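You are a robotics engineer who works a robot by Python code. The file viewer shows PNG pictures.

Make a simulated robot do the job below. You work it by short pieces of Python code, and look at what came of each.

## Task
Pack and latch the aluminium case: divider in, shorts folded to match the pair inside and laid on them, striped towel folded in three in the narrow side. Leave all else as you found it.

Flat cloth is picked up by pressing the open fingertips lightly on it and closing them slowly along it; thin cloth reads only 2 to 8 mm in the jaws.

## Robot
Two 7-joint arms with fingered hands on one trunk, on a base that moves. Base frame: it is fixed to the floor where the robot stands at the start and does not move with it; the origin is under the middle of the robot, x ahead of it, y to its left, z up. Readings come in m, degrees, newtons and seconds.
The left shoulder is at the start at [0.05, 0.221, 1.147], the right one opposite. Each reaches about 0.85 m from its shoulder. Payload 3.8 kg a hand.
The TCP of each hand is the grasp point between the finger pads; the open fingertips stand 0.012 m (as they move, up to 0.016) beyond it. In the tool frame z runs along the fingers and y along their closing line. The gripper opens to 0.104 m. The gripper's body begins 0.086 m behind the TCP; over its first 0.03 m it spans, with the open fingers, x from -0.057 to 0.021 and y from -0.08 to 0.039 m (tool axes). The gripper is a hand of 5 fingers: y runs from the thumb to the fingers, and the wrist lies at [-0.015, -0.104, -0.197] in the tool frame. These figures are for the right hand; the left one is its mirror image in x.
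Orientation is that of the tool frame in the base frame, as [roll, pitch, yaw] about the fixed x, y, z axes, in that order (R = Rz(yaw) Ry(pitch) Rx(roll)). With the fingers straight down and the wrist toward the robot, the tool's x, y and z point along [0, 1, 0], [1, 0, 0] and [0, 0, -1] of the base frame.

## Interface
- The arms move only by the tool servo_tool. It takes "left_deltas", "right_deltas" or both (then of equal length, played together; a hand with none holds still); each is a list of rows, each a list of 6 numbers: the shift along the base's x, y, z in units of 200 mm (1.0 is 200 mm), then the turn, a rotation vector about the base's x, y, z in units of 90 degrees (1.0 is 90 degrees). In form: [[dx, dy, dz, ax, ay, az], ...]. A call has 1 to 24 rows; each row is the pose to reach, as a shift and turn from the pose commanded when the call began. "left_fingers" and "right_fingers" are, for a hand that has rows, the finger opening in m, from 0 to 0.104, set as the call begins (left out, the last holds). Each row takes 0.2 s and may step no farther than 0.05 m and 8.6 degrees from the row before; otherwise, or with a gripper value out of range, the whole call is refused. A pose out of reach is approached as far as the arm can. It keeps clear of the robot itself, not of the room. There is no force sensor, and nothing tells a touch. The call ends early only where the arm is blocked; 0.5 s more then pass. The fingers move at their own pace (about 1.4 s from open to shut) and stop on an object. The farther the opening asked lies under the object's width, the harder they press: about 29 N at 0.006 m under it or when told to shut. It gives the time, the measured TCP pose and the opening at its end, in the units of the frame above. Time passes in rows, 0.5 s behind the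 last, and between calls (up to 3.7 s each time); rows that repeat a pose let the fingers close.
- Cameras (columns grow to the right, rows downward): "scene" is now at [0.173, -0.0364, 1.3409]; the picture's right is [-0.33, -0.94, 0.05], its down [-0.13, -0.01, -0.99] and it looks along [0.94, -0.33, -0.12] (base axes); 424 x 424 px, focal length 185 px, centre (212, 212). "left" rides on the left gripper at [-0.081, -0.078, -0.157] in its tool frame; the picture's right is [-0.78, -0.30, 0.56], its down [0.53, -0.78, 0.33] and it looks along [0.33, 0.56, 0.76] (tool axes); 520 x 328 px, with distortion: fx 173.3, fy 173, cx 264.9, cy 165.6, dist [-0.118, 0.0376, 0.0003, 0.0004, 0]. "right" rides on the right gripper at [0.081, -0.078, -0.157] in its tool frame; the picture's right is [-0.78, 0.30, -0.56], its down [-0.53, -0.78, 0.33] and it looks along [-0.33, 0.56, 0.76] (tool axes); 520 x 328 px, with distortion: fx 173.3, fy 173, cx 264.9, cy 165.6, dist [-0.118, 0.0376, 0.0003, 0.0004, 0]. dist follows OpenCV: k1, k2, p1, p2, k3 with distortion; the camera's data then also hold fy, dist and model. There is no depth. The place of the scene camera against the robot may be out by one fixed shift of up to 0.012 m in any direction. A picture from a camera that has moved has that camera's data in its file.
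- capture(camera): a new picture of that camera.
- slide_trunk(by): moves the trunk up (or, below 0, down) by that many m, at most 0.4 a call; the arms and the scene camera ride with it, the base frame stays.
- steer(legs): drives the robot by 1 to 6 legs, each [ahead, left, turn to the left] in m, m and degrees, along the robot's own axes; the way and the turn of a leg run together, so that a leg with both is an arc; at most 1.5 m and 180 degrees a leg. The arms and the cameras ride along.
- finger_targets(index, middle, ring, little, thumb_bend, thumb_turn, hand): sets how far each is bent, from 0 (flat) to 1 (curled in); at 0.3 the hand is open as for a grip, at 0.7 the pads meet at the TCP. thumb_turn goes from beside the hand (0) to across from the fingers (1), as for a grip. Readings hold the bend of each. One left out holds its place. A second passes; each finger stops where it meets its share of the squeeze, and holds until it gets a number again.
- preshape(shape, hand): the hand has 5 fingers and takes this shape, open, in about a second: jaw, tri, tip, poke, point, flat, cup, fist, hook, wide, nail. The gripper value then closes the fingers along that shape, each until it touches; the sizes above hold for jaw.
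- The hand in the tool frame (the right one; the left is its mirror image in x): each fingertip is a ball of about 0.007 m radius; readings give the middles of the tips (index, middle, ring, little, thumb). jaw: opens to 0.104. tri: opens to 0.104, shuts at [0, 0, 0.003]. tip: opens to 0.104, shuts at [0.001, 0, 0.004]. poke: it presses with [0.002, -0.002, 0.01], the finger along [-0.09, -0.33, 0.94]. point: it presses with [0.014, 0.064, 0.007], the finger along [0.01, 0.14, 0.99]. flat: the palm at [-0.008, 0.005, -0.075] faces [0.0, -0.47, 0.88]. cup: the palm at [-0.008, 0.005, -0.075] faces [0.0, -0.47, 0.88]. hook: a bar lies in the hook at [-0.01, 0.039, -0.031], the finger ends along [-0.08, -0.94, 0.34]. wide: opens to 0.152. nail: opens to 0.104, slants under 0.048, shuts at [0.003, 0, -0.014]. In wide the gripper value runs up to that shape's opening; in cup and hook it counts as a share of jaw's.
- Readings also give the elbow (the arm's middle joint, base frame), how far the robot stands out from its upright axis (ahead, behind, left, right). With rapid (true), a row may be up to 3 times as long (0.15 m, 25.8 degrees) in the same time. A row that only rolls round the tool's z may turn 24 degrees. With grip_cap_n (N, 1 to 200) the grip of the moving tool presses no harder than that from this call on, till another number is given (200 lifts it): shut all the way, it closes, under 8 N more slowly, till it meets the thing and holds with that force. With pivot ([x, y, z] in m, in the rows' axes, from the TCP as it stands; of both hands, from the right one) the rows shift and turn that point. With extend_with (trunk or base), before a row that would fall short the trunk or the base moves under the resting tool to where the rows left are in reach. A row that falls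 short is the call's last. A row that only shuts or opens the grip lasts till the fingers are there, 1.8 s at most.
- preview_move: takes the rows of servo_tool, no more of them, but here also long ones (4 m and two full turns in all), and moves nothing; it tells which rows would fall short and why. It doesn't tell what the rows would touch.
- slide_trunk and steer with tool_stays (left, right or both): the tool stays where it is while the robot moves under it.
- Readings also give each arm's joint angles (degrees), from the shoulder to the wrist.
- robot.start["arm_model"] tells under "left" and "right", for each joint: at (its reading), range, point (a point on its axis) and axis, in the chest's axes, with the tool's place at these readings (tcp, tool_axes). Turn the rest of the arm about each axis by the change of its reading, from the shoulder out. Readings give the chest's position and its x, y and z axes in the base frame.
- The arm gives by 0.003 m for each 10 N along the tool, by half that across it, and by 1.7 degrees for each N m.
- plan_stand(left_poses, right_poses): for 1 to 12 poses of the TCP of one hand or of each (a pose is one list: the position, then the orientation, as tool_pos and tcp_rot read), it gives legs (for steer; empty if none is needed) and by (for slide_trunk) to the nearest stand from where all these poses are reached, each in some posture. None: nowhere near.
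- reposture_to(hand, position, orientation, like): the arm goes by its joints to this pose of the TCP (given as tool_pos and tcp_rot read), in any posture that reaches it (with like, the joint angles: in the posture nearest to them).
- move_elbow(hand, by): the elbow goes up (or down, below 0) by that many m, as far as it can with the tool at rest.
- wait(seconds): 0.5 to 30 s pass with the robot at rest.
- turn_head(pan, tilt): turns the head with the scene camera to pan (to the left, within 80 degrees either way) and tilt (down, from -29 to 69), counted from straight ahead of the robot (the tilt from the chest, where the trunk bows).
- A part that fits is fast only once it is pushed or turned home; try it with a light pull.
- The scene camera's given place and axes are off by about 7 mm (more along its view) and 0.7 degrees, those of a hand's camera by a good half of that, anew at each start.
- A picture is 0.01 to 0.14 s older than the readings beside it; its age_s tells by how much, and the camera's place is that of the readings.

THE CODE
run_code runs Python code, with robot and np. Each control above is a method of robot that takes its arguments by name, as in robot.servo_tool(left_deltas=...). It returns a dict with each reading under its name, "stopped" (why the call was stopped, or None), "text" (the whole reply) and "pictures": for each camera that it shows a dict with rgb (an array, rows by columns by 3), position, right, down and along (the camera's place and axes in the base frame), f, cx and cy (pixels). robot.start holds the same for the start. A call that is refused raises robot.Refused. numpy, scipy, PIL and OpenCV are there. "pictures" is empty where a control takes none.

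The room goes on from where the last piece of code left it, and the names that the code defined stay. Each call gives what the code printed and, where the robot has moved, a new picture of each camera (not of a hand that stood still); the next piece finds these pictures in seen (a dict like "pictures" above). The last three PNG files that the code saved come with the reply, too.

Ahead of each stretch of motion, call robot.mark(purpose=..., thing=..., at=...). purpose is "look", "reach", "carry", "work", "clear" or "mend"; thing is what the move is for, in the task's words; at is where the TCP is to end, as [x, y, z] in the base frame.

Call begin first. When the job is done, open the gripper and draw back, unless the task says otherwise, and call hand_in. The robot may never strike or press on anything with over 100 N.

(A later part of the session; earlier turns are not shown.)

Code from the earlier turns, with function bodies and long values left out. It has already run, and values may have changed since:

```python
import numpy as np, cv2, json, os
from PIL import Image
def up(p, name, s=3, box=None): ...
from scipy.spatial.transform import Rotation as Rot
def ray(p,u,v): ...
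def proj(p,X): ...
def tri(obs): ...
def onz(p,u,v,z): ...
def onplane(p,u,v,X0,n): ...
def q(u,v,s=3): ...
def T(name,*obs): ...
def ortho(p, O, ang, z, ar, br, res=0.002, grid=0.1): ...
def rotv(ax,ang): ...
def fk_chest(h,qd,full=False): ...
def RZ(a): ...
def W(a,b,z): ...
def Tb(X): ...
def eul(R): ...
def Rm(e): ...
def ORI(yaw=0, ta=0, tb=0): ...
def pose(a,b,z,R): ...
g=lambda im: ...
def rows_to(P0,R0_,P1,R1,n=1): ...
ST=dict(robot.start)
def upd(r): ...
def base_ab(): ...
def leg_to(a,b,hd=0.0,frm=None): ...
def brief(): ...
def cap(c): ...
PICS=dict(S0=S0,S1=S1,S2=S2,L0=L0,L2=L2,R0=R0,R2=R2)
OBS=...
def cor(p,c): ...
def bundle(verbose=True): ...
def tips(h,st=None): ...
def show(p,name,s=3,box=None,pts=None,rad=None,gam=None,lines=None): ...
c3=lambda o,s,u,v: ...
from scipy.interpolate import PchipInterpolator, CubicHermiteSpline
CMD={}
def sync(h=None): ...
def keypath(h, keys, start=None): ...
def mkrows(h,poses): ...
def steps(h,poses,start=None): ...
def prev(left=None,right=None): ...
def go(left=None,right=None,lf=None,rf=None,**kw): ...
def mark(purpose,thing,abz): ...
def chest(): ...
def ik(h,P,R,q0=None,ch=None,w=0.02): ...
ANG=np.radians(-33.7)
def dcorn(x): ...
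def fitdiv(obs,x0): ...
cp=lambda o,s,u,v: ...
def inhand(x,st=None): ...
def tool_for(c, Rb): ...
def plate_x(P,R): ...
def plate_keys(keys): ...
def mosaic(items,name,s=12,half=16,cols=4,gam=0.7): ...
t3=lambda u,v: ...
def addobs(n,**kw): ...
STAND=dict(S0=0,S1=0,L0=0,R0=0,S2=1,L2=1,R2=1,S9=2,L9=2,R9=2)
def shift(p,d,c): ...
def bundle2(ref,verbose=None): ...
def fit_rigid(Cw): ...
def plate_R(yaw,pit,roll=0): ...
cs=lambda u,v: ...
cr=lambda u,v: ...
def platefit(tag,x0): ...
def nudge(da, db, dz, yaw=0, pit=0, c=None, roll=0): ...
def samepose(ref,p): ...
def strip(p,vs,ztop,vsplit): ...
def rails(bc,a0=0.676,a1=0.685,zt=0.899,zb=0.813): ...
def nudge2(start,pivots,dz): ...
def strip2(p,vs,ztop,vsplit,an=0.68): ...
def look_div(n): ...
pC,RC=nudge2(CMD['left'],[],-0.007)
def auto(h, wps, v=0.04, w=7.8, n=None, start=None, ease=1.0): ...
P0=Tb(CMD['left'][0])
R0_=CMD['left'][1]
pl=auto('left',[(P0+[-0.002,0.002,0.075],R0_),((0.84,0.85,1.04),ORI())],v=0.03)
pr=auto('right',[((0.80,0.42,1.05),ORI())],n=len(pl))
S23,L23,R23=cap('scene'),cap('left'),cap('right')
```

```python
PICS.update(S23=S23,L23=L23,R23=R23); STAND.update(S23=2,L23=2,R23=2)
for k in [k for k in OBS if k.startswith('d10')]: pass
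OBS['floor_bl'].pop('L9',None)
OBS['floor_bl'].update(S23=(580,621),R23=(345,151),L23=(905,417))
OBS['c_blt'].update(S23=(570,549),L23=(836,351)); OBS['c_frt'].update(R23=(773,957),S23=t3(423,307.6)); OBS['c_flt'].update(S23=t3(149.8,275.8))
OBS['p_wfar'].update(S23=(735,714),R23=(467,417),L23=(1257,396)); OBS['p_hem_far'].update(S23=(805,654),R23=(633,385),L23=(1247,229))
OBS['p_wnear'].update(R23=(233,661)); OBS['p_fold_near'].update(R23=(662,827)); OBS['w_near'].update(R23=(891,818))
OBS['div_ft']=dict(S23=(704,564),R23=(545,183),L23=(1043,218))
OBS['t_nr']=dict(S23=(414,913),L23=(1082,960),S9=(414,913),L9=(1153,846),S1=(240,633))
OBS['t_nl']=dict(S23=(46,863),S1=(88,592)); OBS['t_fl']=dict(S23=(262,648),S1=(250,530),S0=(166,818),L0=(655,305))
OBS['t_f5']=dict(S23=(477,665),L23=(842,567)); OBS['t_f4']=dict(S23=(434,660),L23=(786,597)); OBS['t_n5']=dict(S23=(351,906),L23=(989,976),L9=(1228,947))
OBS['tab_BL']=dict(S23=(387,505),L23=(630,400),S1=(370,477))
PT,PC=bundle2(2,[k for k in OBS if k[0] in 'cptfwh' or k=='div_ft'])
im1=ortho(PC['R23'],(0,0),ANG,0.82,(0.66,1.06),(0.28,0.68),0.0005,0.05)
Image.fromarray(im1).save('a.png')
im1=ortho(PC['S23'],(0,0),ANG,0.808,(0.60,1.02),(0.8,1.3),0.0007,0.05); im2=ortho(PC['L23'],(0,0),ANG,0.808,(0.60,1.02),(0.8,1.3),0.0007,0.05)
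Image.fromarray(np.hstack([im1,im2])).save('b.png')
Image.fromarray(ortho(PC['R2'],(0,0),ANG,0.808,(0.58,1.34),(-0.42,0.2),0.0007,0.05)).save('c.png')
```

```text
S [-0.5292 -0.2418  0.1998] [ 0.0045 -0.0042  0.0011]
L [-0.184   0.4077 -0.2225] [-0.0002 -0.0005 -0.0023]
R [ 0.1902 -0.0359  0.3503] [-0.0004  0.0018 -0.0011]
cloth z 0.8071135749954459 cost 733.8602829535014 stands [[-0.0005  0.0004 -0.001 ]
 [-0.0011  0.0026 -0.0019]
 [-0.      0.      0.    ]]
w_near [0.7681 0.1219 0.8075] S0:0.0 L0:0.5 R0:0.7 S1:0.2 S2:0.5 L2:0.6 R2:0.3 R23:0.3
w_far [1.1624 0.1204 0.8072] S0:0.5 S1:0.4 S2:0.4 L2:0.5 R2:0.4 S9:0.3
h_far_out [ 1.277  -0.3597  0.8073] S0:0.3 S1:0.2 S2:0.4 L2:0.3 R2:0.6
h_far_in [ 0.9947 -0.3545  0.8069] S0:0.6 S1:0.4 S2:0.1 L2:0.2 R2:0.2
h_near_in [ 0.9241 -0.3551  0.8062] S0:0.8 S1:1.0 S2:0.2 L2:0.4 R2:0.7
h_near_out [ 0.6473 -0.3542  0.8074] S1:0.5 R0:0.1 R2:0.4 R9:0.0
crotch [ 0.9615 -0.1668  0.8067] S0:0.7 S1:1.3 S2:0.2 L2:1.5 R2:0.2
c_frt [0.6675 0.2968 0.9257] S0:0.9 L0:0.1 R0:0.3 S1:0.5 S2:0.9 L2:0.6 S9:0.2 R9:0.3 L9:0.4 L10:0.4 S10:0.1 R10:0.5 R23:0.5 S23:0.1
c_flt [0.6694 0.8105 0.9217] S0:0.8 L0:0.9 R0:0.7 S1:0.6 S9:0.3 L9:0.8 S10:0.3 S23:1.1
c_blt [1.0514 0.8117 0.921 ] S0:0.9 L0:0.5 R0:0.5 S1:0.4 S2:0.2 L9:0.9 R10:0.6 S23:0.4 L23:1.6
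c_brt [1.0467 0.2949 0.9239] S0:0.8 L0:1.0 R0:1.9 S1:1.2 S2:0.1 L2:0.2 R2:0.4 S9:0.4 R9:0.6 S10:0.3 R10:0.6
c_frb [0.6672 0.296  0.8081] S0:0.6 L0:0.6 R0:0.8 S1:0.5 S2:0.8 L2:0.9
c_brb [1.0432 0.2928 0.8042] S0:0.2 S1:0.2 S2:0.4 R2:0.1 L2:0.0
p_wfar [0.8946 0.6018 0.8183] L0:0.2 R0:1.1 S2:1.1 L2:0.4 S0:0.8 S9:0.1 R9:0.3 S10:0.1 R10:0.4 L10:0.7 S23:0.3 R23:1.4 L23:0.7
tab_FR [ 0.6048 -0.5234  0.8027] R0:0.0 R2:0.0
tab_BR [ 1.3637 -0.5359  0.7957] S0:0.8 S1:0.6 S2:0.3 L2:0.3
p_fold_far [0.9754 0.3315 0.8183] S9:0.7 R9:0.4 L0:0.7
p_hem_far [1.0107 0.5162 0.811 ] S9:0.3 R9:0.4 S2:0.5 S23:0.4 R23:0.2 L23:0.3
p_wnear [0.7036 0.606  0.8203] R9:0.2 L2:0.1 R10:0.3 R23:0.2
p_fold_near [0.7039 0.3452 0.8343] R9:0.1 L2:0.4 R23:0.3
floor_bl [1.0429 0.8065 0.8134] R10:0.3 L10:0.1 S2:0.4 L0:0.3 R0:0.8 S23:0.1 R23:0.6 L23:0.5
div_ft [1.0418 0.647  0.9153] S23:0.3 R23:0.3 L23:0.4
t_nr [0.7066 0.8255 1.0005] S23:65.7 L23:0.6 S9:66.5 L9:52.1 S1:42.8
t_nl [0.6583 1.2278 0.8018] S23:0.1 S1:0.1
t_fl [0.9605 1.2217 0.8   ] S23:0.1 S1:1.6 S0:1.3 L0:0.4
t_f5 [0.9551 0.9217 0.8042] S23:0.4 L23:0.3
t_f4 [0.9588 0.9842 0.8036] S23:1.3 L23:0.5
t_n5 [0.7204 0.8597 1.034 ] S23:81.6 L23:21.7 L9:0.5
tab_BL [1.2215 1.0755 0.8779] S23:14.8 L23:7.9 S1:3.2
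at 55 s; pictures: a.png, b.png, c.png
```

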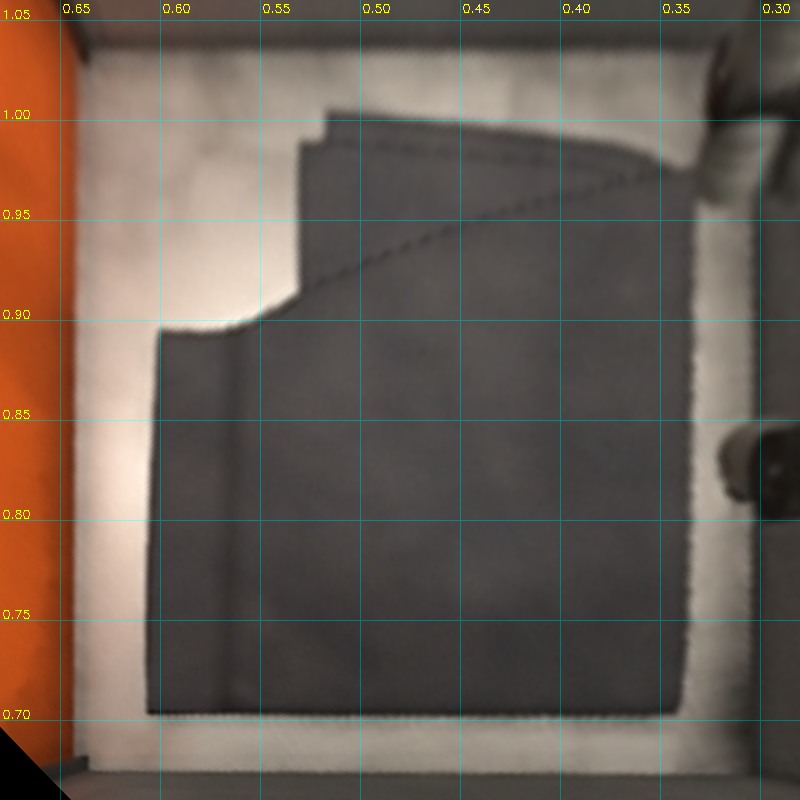

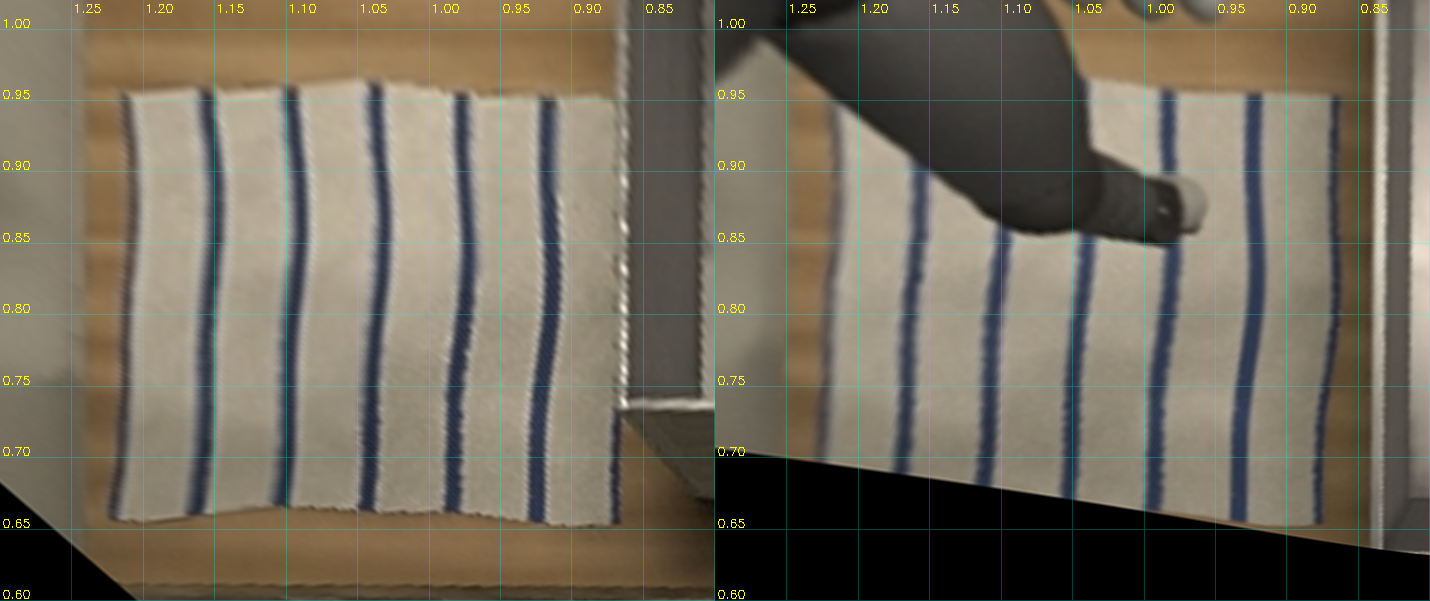

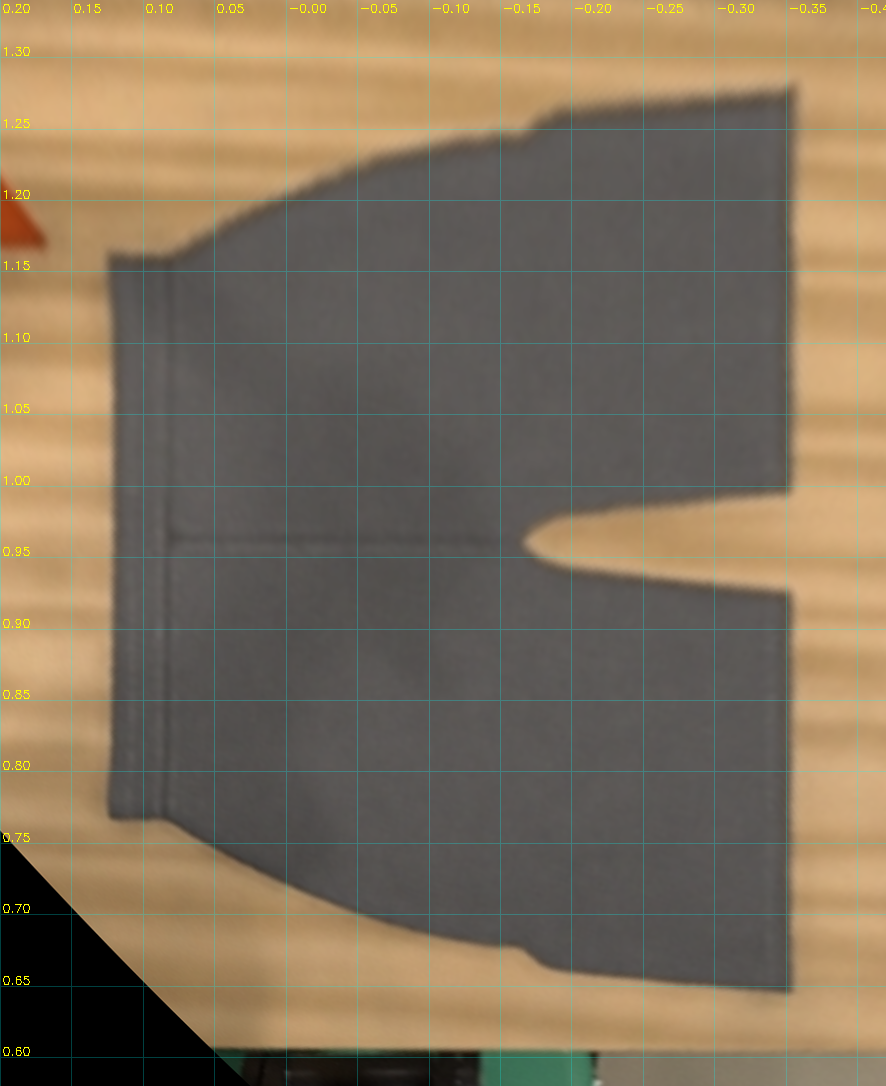

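```python
OBS['t_nr'].pop('L9'); OBS['t_n5'].pop('L9'); OBS.pop('tab_BL')
PT,PC=bundle2(2,[k for k in OBS if k[:2] in('t_','w_','h_')])
lg=leg_to(0.10,-0.115,0); print(lg)
mark("reach","shorts",(0.633,0.10,1.04))
upd(robot.steer(legs=[lg])); sync(); brief()
S24,L24,R24=cap('scene'),cap('left'),cap('right')
S24c,L24c,R24c=cor(S24,'S'),cor(L24,'L'),cor(R24,'R')
ims=[ortho(p,(0,0),ANG,0.807,(0.55,1.34),(-0.45,0.25),0.0013,0.05) for p in(S24c,L24c,R24c)]
Image.fromarray(np.hstack(ims)).save('a.png')
```

```text
S [-0.5351 -0.1898  0.2294] [ 0.0037 -0.0046  0.0004]
L [ 0.0244  0.1649 -0.2877] [ 0.0019  0.0008 -0.0023]
R [ 0.1399 -0.0149  0.3698] [-0.0006  0.0015 -0.0013]
cloth z 0.8074327582160565 cost 77.59072095488719 stands [[-0.0004  0.0001  0.0002]
 [-0.0015  0.0031 -0.0012]
 [ 0.     -0.      0.    ]]
w_near [0.7676 0.1222 0.8078] S0:0.0 L0:0.4 R0:0.7 S1:0.3 S2:0.6 L2:0.6 R2:0.3 R23:0.3
w_far [1.1618 0.1206 0.8076] S0:0.5 S1:0.5 S2:0.5 L2:0.5 R2:0.4 S9:0.4
h_far_out [ 1.2768 -0.3594  0.8076] S0:0.3 S1:0.3 S2:0.4 L2:0.3 R2:0.7
h_far_in [ 0.9943 -0.3538  0.8072] S0:0.6 S1:0.3 S2:0.2 L2:0.1 R2:0.3
h_near_in [ 0.9237 -0.3544  0.8064] S0:0.9 S1:1.0 S2:0.2 L2:0.5 R2:0.7
h_near_out [ 0.6469 -0.3538  0.8078] S1:0.6 R0:0.1 R2:0.4 R9:0.1
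t_nr [0.6543 0.868  0.8058] S23:0.5 L23:0.3 S9:0.3 S1:1.5
t_nl [0.6591 1.2335 0.7985] S23:0.1 S1:0.1
t_fl [0.9642 1.2276 0.797 ] S23:0.1 S1:1.5 S0:1.2 L0:0.5
t_f5 [0.9507 0.9161 0.8085] S23:0.7 L23:0.4
t_f4 [0.9544 0.9775 0.8077] S23:0.1 L23:0.1
t_n5 [0.6555 0.9275 0.8016] S23:0.6 L23:0.4
[-0.20812302981792039, -0.7474550867193794, 0.09999999999999432]
t 60.3 stopped None base [ 0.096 -0.115 -0.5  ] chest [ 0.1074 -0.1156  1.1508] trunk [-0.224, 0.233]
left [0.6286 0.1018 1.0411] y [ 1.    -0.003 -0.   ] z [ 0.     0.003 -1.   ] open 0.0456 q [69.7, 52.3, -40.1, 114.1, 55.1, -95.5, 43.3] elb [0.33 0.33 1.07]
right [ 0.5863 -0.328   1.0497] y [ 1.    -0.003 -0.003] z [-0.003 -0.002 -1.   ] open 0.0457 q [99.9, 66.5, -73.5, 122.6, -110.1, 83.8, -124.9] elb [ 0.29 -0.59  1.16]
at 60 s; pictures: scene, right, left, a.png
```

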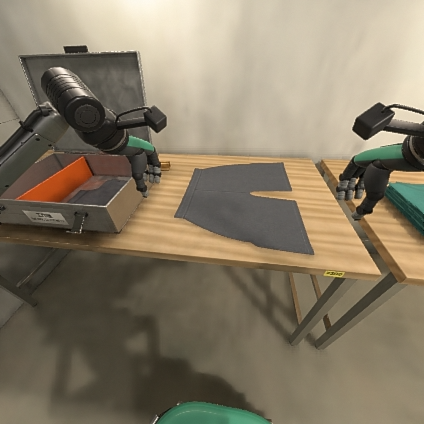

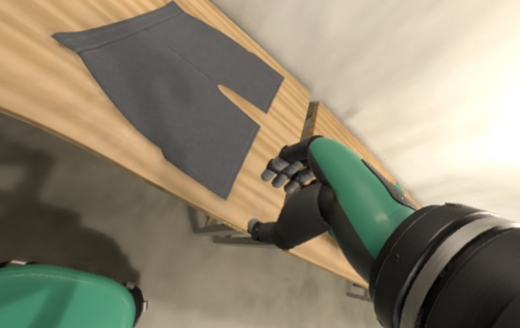

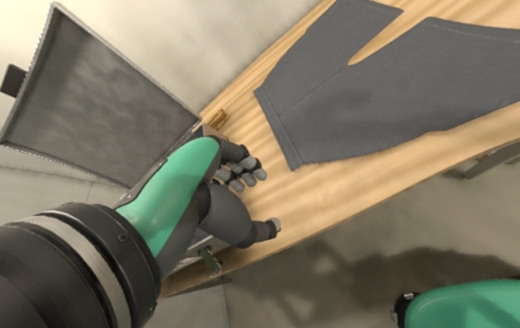

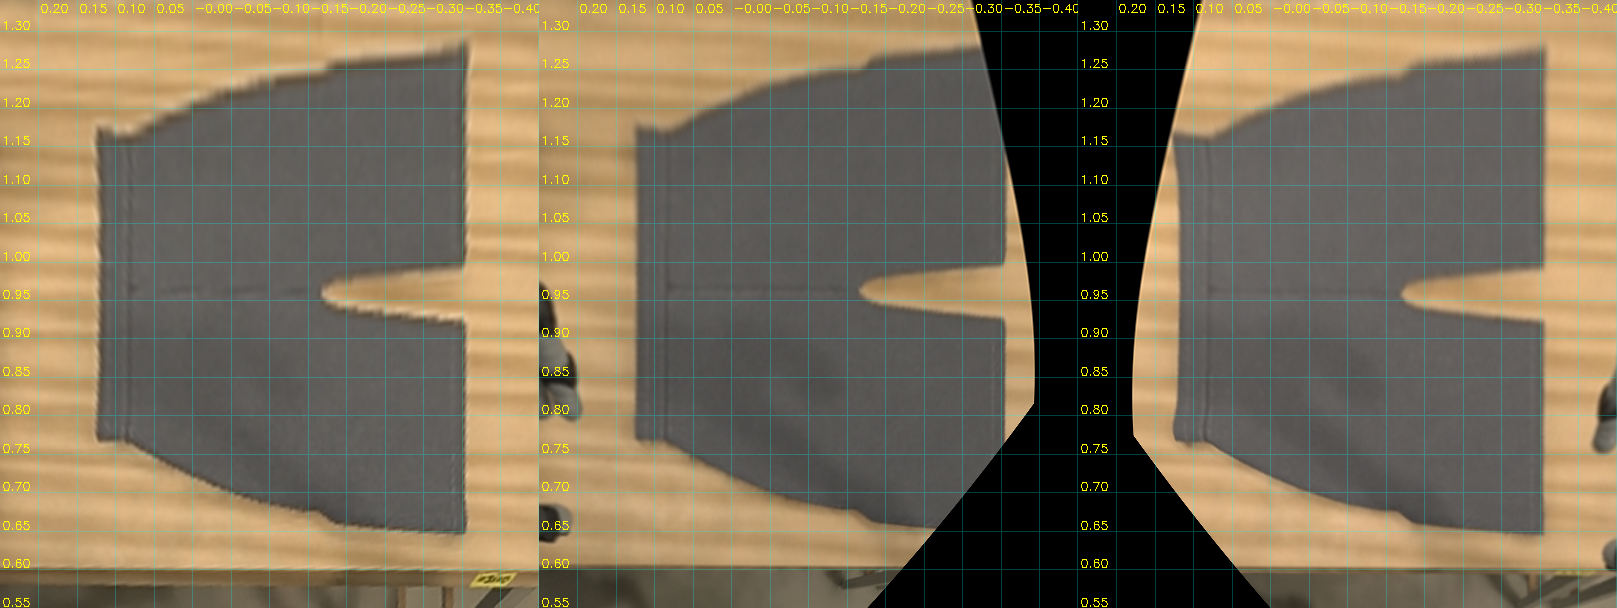

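```python
GL=np.array([0.798,0.085,0.845]); GR=np.array([0.677,-0.315,0.845])
pl=auto('left',[(GL+[-0.03,0,0.06],ORI()),(GL,ORI())]); pr=auto('right',[(GR+[-0.015,0,0.06],ORI()),(GR,ORI())],n=len(pl))
prev(left=pl,right=pr)
mark("reach","shorts",GL)
r=go(left=pl,right=pr,lf=0.037,rf=0.037); brief()
S25,L25,R25=cap('scene'),cap('left'),cap('right'); S25c,L25c,R25c=cor(S25,'S'),cor(L25,'L'),cor(R25,'R')
def foot(h,z): 
    T_=tips(h).copy(); T_[:,2]=z; return T_[[0,1,2,4]]
show(L25c,'a.png',3,pts=foot('left',0.807)); show(R25c,'b.png',3,pts=foot('right',0.807))
it=[]
for nm,p,ks in (('L24',L24c,['w_near','crotch']),('L25',L25c,['w_near','crotch']),('R24',R24c,['h_near_out','h_near_in']),('R25',R25c,['h_near_out','h_near_in'])):
    for k in ks: it.append((nm+k,p,proj(p,PT[k])[0]))
mosaic(it,'c.png')
```

```text
left steps (np.float64(0.0378), np.float64(0.08))
right steps (np.float64(0.0324), np.float64(0.09))
every row is in reach
left err mm [ 0.   0.8 -2.8] deg [ 0.2  0.1 -0.2] open 0.0392
right err mm [0.6 0.5 2.7] deg [-0.  -0.1 -0.2] open 0.036
t 62.5 stopped None base [ 0.096 -0.115 -0.4  ] chest [ 0.1077 -0.1148  1.1508] trunk [-0.224, 0.233]
left [0.798  0.0858 0.8422] y [ 1.    -0.003 -0.002] z [-0.002  0.003 -1.   ] open 0.0392 q [67.7, 28.3, -53.5, 64.7, 39.6, -62.8, 29.5] elb [0.39 0.22 1.03]
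right [ 0.6776 -0.3145  0.8477] y [ 1.    -0.003  0.002] z [ 0.002 -0.    -1.   ] open 0.036 q [81.8, 53.5, -86.3, 101.7, -132.8, 60.1, -121.1] elb [ 0.33 -0.55  1.09]
at 63 s; pictures: scene, right, left, a.png, b.png, c.png
```

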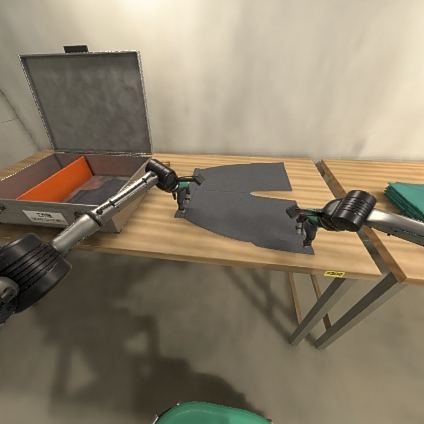

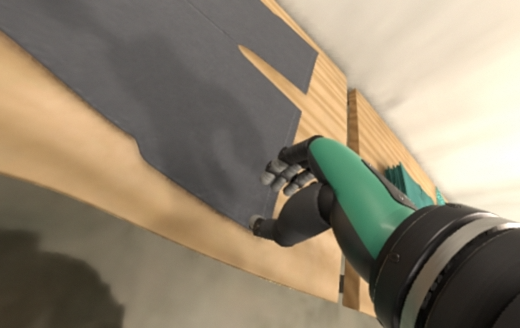

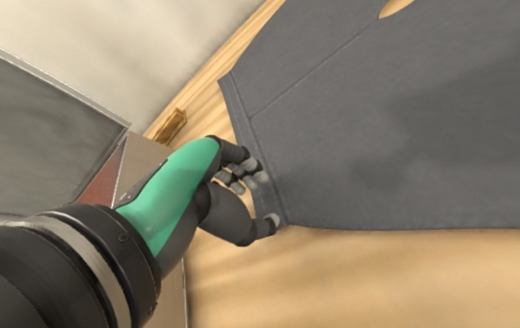

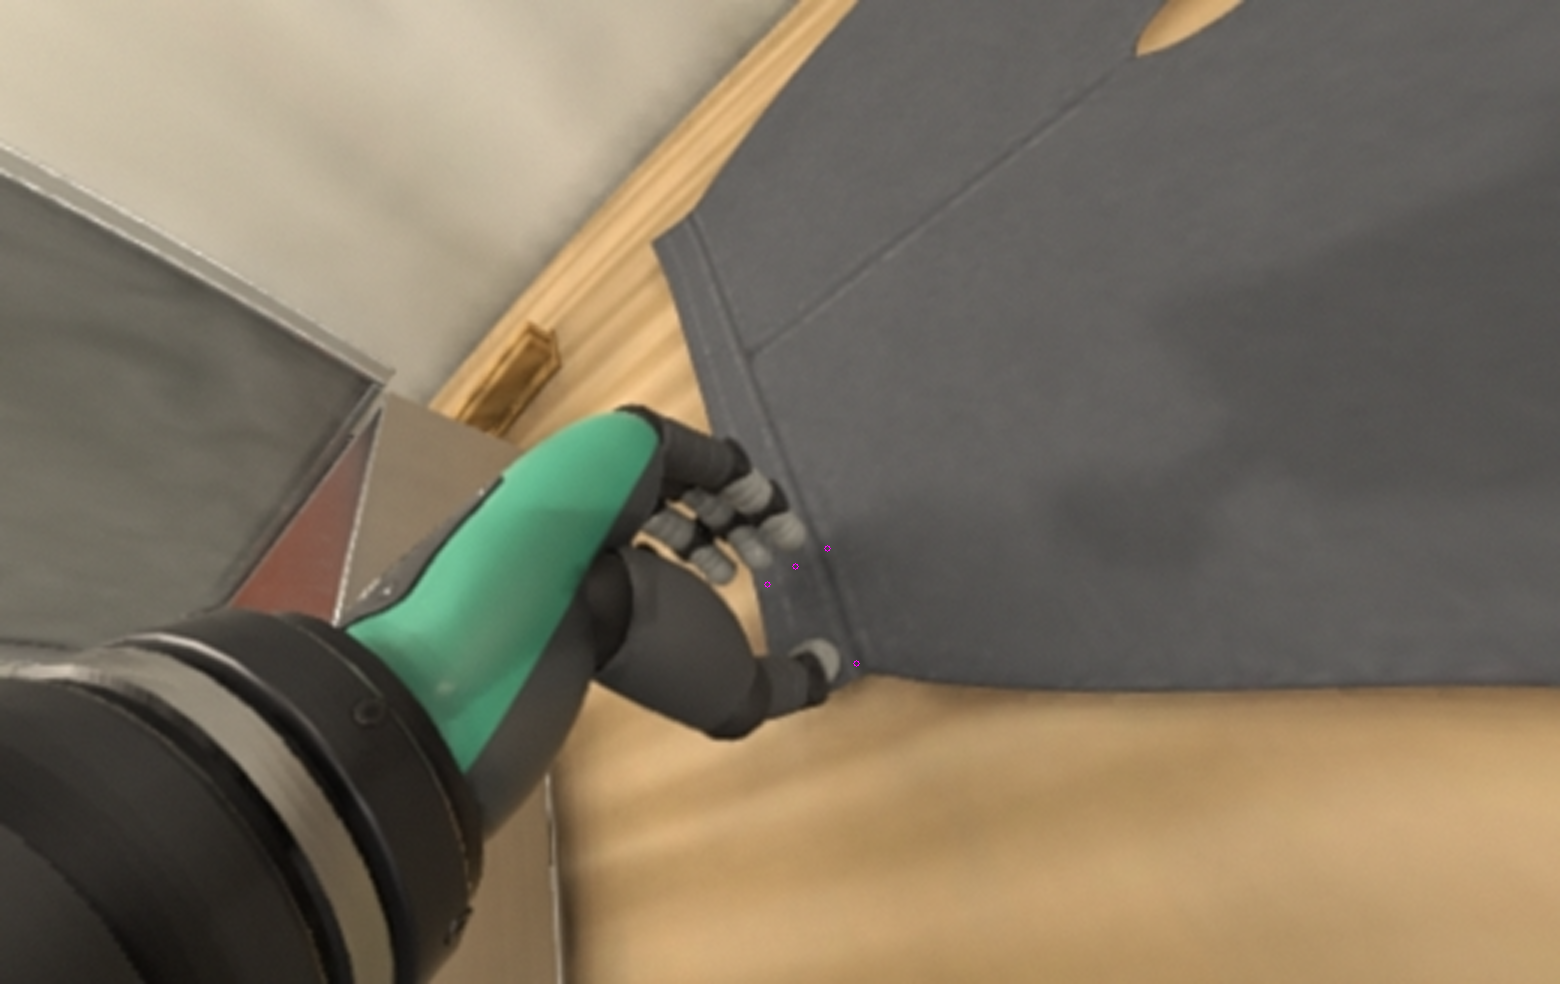

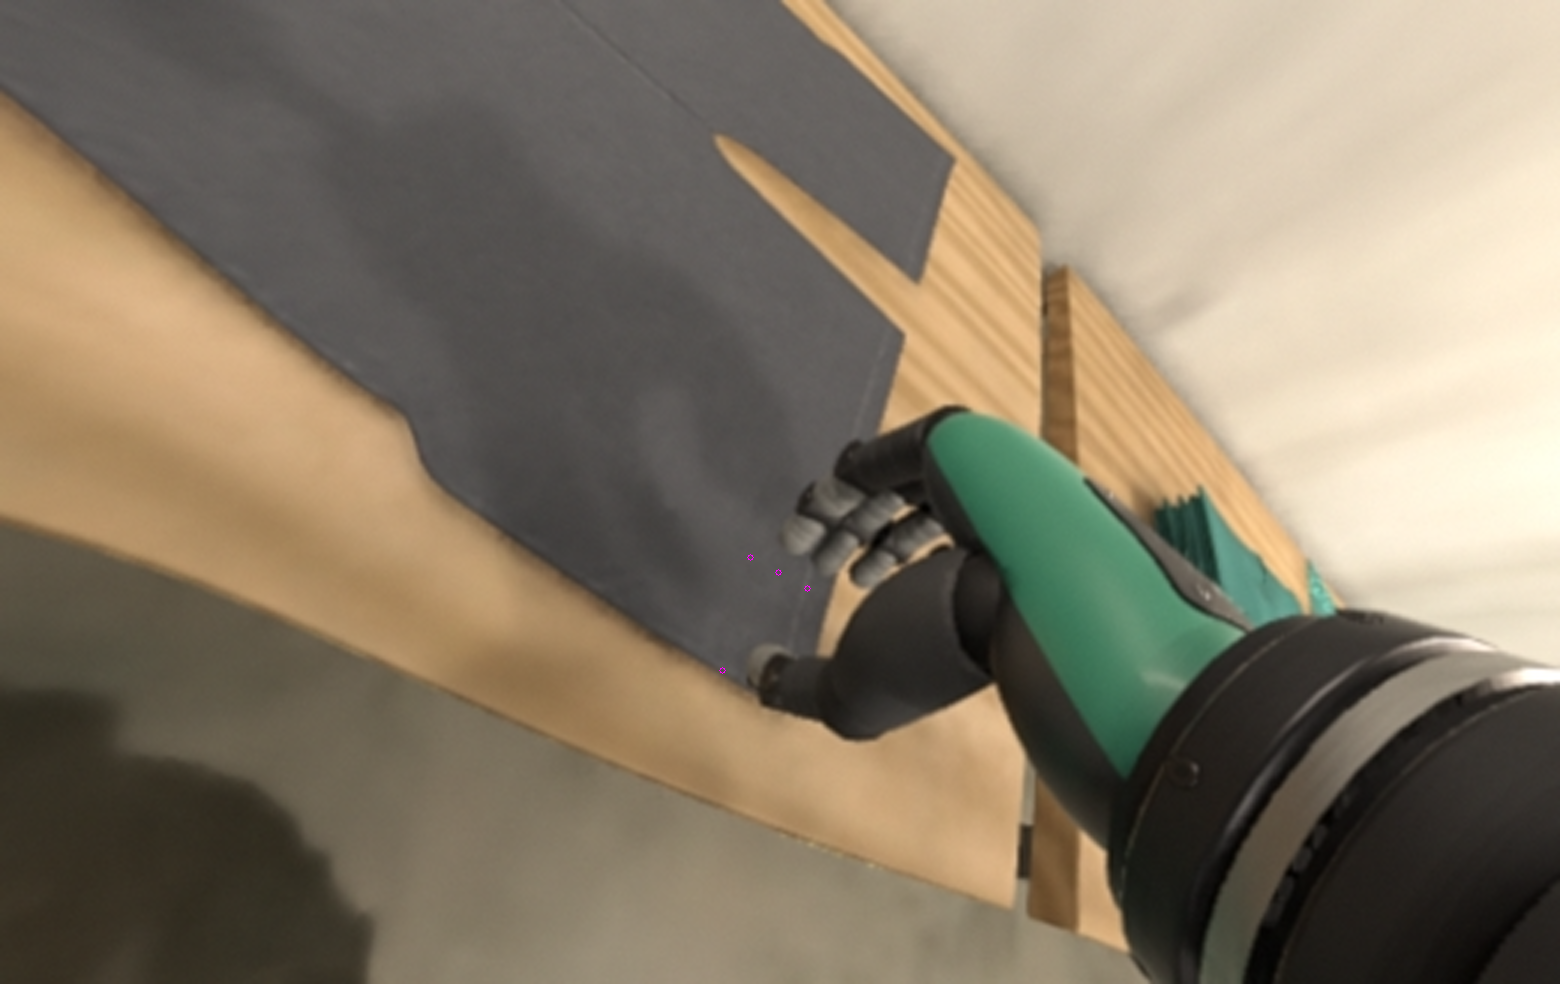

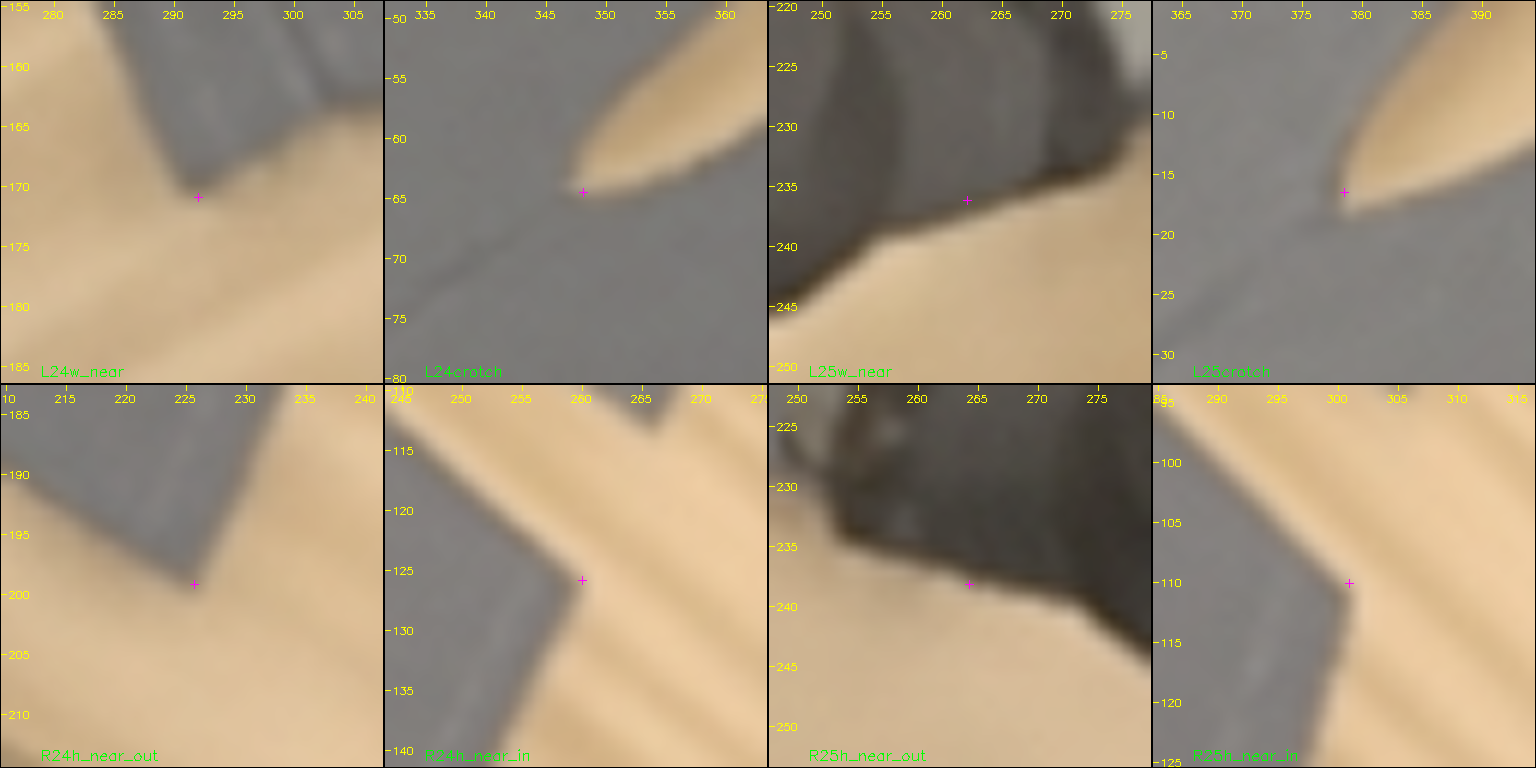

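```python
print(Tb(tri([(L24c,346.3,64.3),(L25c,378,18.2)])[0]),Tb(tri([(R24c,260.2,126.3),(R25c,301.6,110.8)])[0]))
print(ST['left_fingertips'],ST['right_fingertips'])
GL[2]=0.8165; GR[2]=0.8115
mark("reach","shorts",GL)
r=go(left=auto('left',[(GL,None)],n=4),right=auto('right',[(GR,None)],n=4)); print(Tb(ST['left_tool_pos']),Tb(ST['right_tool_pos']))
print(ST['left_fingertips'],ST['right_fingertips'],ST['left_bend'],ST['right_bend'])
def hands_view(name='a.png',s=5):
    L,R=cap('left'),cap('right')
    Image.fromarray(np.hstack([show(L,None,s,(190,130,350,280),gam=0.75),show(R,None,s,(180,130,340,280),gam=0.75)])).save(name); return L,R
L26,R26=hands_view()
```

```text
[ 0.9612 -0.1633  0.8084] [ 0.9205 -0.3552  0.8083]
[[-0.0068, 0.026, 0.0043], [0.0109, 0.0271, 0.0036], [0.0283, 0.027, 0.0009], [0.043, 0.028, -0.0121], [-0.0003, -0.0256, 0.0021]] [[0.006, 0.0242, 0.0039], [-0.0096, 0.0251, 0.004], [-0.027, 0.0258, 0.0004], [-0.0419, 0.0288, -0.0119], [-0.0012, -0.0264, 0.0031]]
left err mm [ 0.4  1.9 -1.3] deg [ 0.2 -0.  -0.2] open 0.0375
right err mm [0.1 1.2 2.2] deg [-0.  -0.2 -0.2] open 0.036
[0.7984 0.0869 0.8152] [ 0.6771 -0.3138  0.8137]
[[-0.0069, 0.0247, 0.0045], [0.0109, 0.0271, 0.0036], [0.0278, 0.0237, 0.0], [0.0434, 0.0264, -0.0115], [-0.0003, -0.024, 0.0023]] [[0.006, 0.0242, 0.0039], [-0.0096, 0.0251, 0.004], [-0.027, 0.0258, 0.0004], [-0.0419, 0.0288, -0.0119], [-0.0012, -0.0264, 0.0031]] [0.57, 0.56, 0.58, 0.57, 0.55, 1.0] [0.56, 0.56, 0.56, 0.55, 0.56, 1.0]
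at 64 s; pictures: scene, right, left, a.png
```

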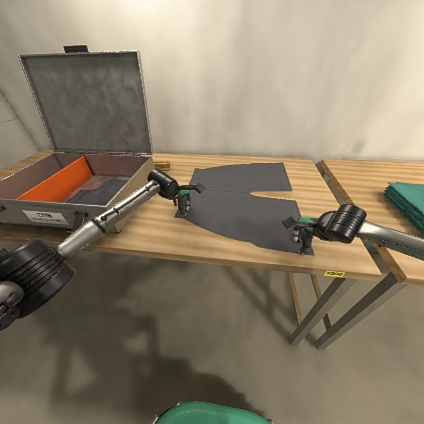

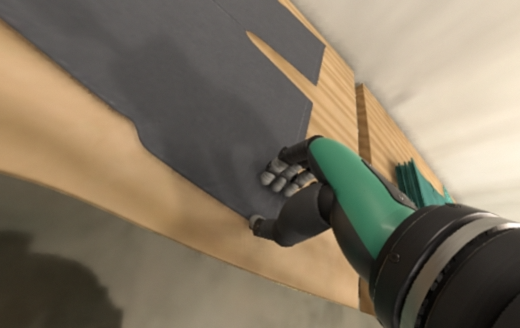

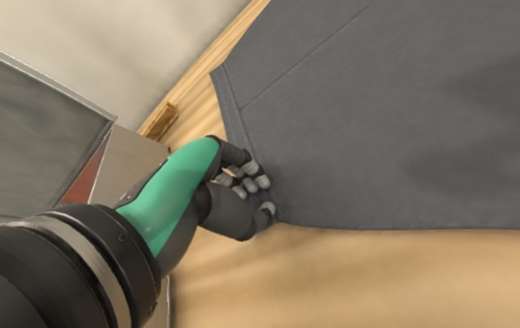

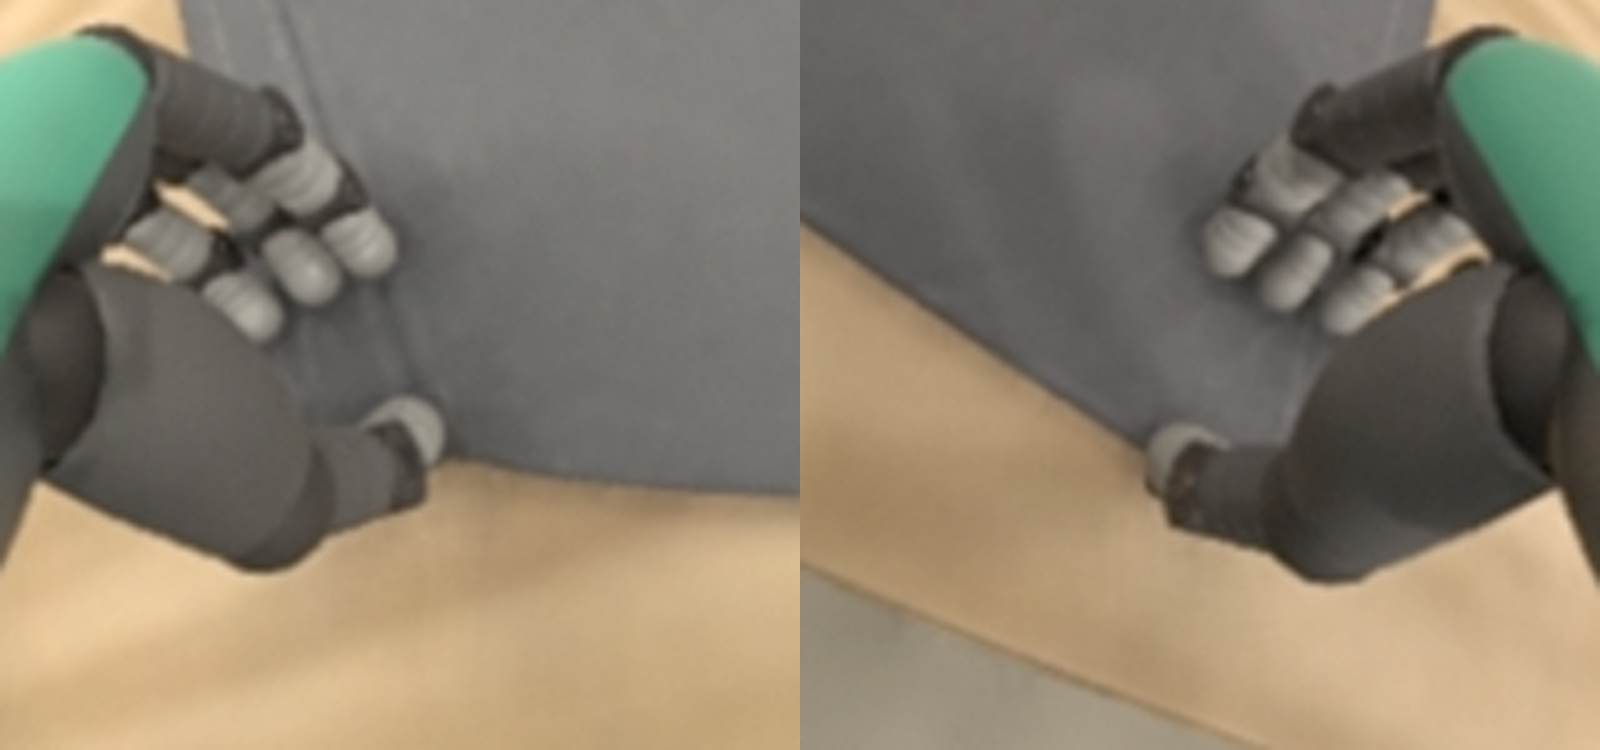

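```python
GL[2]-=0.0045; GR[2]-=0.0035
r=go(left=auto('left',[(GL,None)],n=2),right=auto('right',[(GR,None)],n=2)); print(Tb(ST['left_tool_pos']),Tb(ST['right_tool_pos']))
print(ST['left_fingertips'],ST['right_fingertips'],ST['left_bend'],ST['right_bend'])
L27,R27=hands_view()
```

```text
left err mm [1.4 1.9 2. ] deg [ 0.2 -0.3 -0.2] open 0.026
right err mm [-0.3  1.4  5.2] deg [ 0.1 -0.7 -0.1] open 0.0358
[0.7994 0.0869 0.814 ] [ 0.6767 -0.3136  0.8132]
[[-0.0054, 0.018, 0.0038], [0.0109, 0.0195, 0.0025], [0.0279, 0.014, 0.0003], [0.043, 0.0172, -0.0122], [-0.0004, -0.0172, 0.0031]] [[0.006, 0.0242, 0.0039], [-0.0102, 0.0259, 0.0034], [-0.027, 0.0258, 0.0004], [-0.0419, 0.0288, -0.0119], [-0.0012, -0.0264, 0.0031]] [0.62, 0.61, 0.65, 0.64, 0.6, 1.0] [0.56, 0.56, 0.56, 0.55, 0.56, 1.0]
at 65 s; pictures: scene, left, a.png
```

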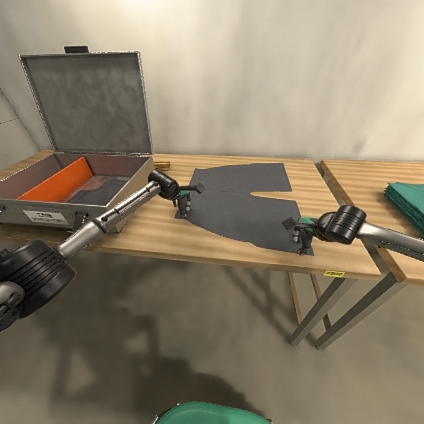

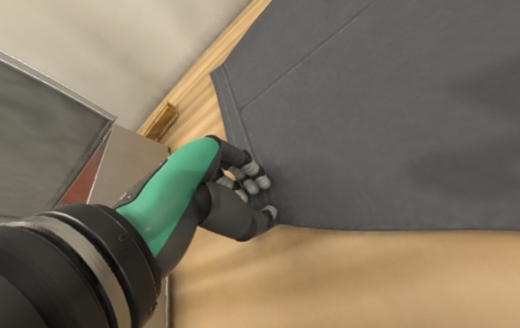

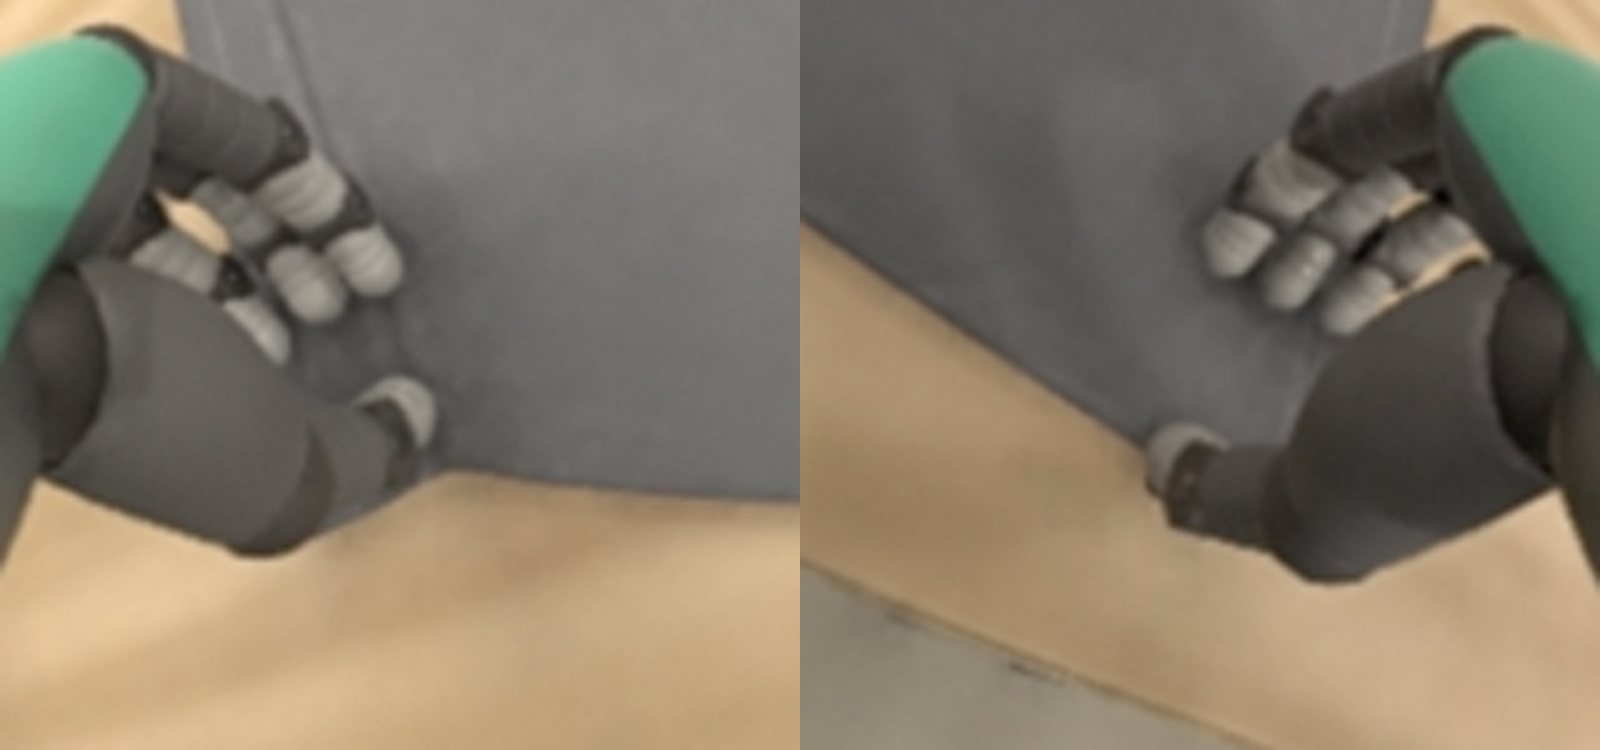

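```python
GL[2]+=0.0015
mark("reach","shorts",GL)
r=go(left=auto('left',[(GL,None)],n=2)+[(W(*GL),CMD['left'][1])]*4,right=[CMD['right']]*6,lf=0.0,rf=0.0,grip_cap_n=7)
print(ST['time_s'],ST['left_fingertips'],ST['right_fingertips'],ST['left_bend'],ST['right_bend'])
L28,R28=hands_view()
```

```text
left err mm [-0.   2.1  0.4] deg [ 0.3 -0.1 -0.2] open 0.013
right err mm [0.2 0.1 5.6] deg [-0.  -0.6 -0.1] open 0.0007
66.7 [[-0.0061, 0.0104, 0.0022], [0.0101, 0.0122, 0.0031], [0.028, 0.0092, -0.0003], [0.0433, 0.0121, -0.0115], [-0.0006, -0.0066, 0.0003]] [[0.0063, 0.0144, 0.0045], [-0.0104, 0.0094, 0.0043], [-0.0269, 0.0007, -0.0002], [-0.0416, 0.0023, -0.0124], [-0.0002, -0.009, 0.0054]] [0.68, 0.67, 0.69, 0.68, 0.65, 1.0] [0.64, 0.68, 0.72, 0.71, 0.7, 1.0]
at 67 s; pictures: scene, right, left, a.png
```

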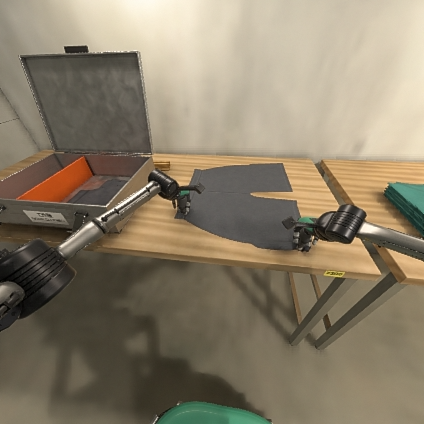

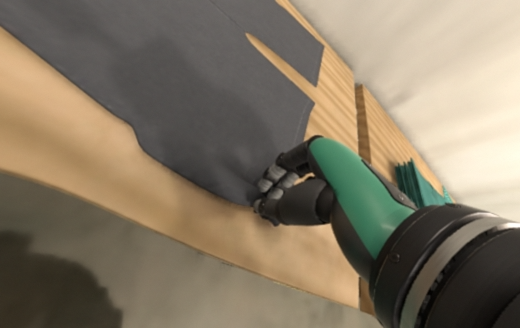

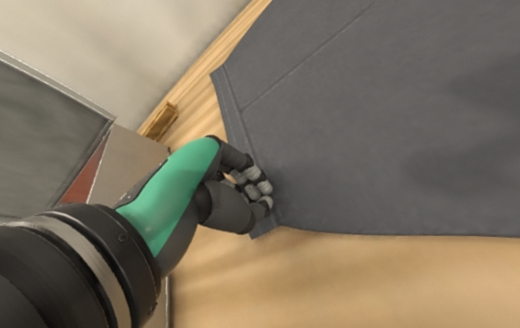

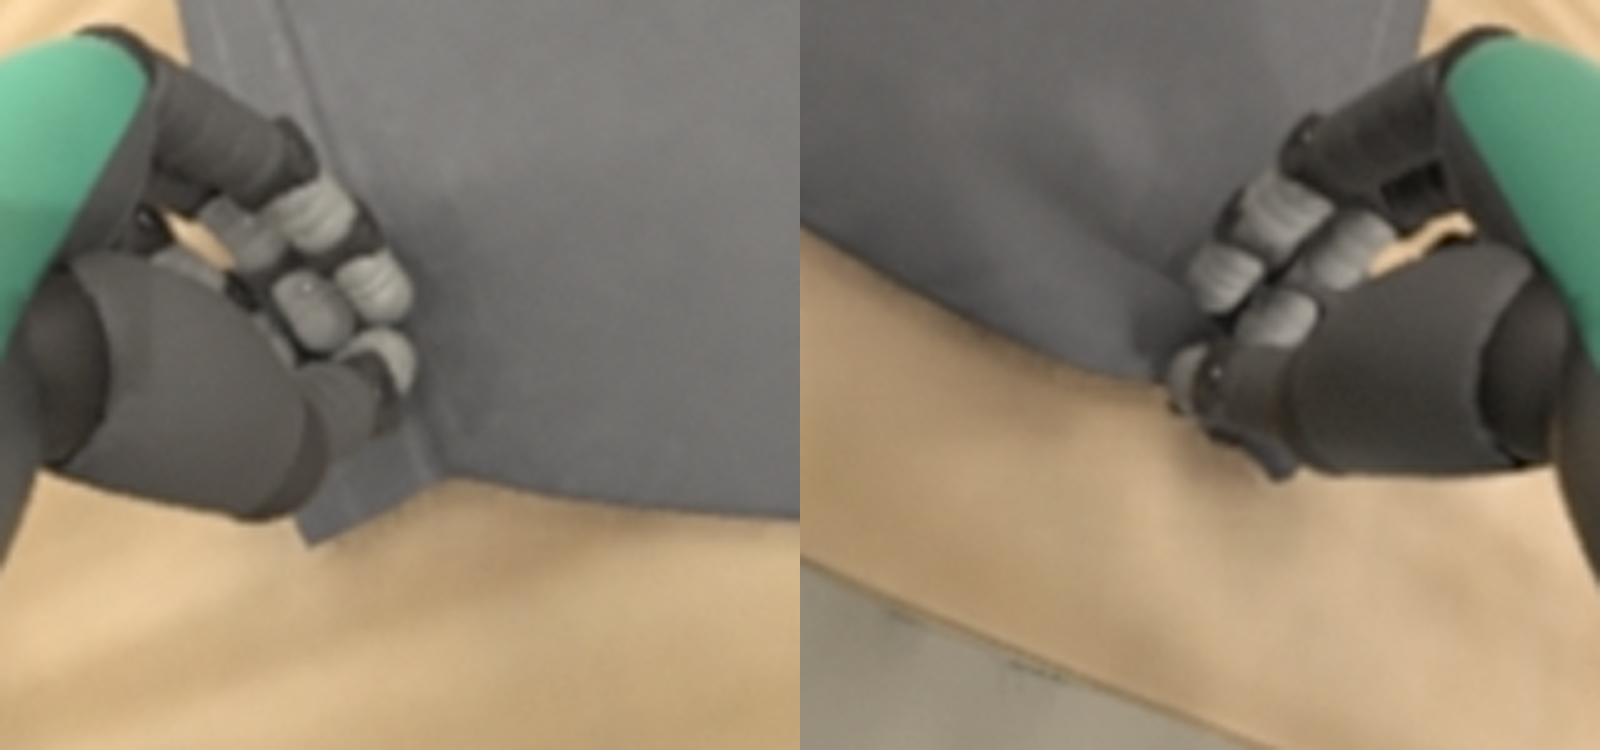

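```python
L28c=cor(L28,'L'); print('waist corner',Tb(onz(L28c,*cp((190,130),5,310,548),0.804)),'seam edge',Tb(onz(L28c,*cp((190,130),5,448,476),0.804)))
RLt=ORI(0,0,3.0); print(Tb(RLt[:,1]))
GL=np.array([0.797,0.083,0.828])
mark("mend","shorts",(0.797,0.083,0.812))
r=go(left=auto('left',[(GL,RLt)],n=3)+[(W(*GL),RLt)]*2,lf=0.046,grip_cap_n=200); print(ST['left_fingertips'],Tb(ST['left_tool_pos']))
L29,R29=hands_view(); show(cor(L29,'L'),'b.png',3,pts=foot('left',0.803))
```

```text
waist corner [0.7624 0.1221 0.804 ] seam edge [0.763  0.0828 0.804 ]
[ 0.9986 -0.     -0.0523]
left err mm [-0.3  1.9 -1.3] deg [-0.2 -0.2  0.3] open 0.0455
[[-0.0063, 0.0304, 0.004], [0.0116, 0.0309, 0.0038], [0.0281, 0.0306, 0.0001], [0.0426, 0.0327, -0.0113], [-0.0001, -0.0305, 0.0035]] [0.7967 0.0849 0.8267]
at 68 s; pictures: scene, left, a.png, b.png
```

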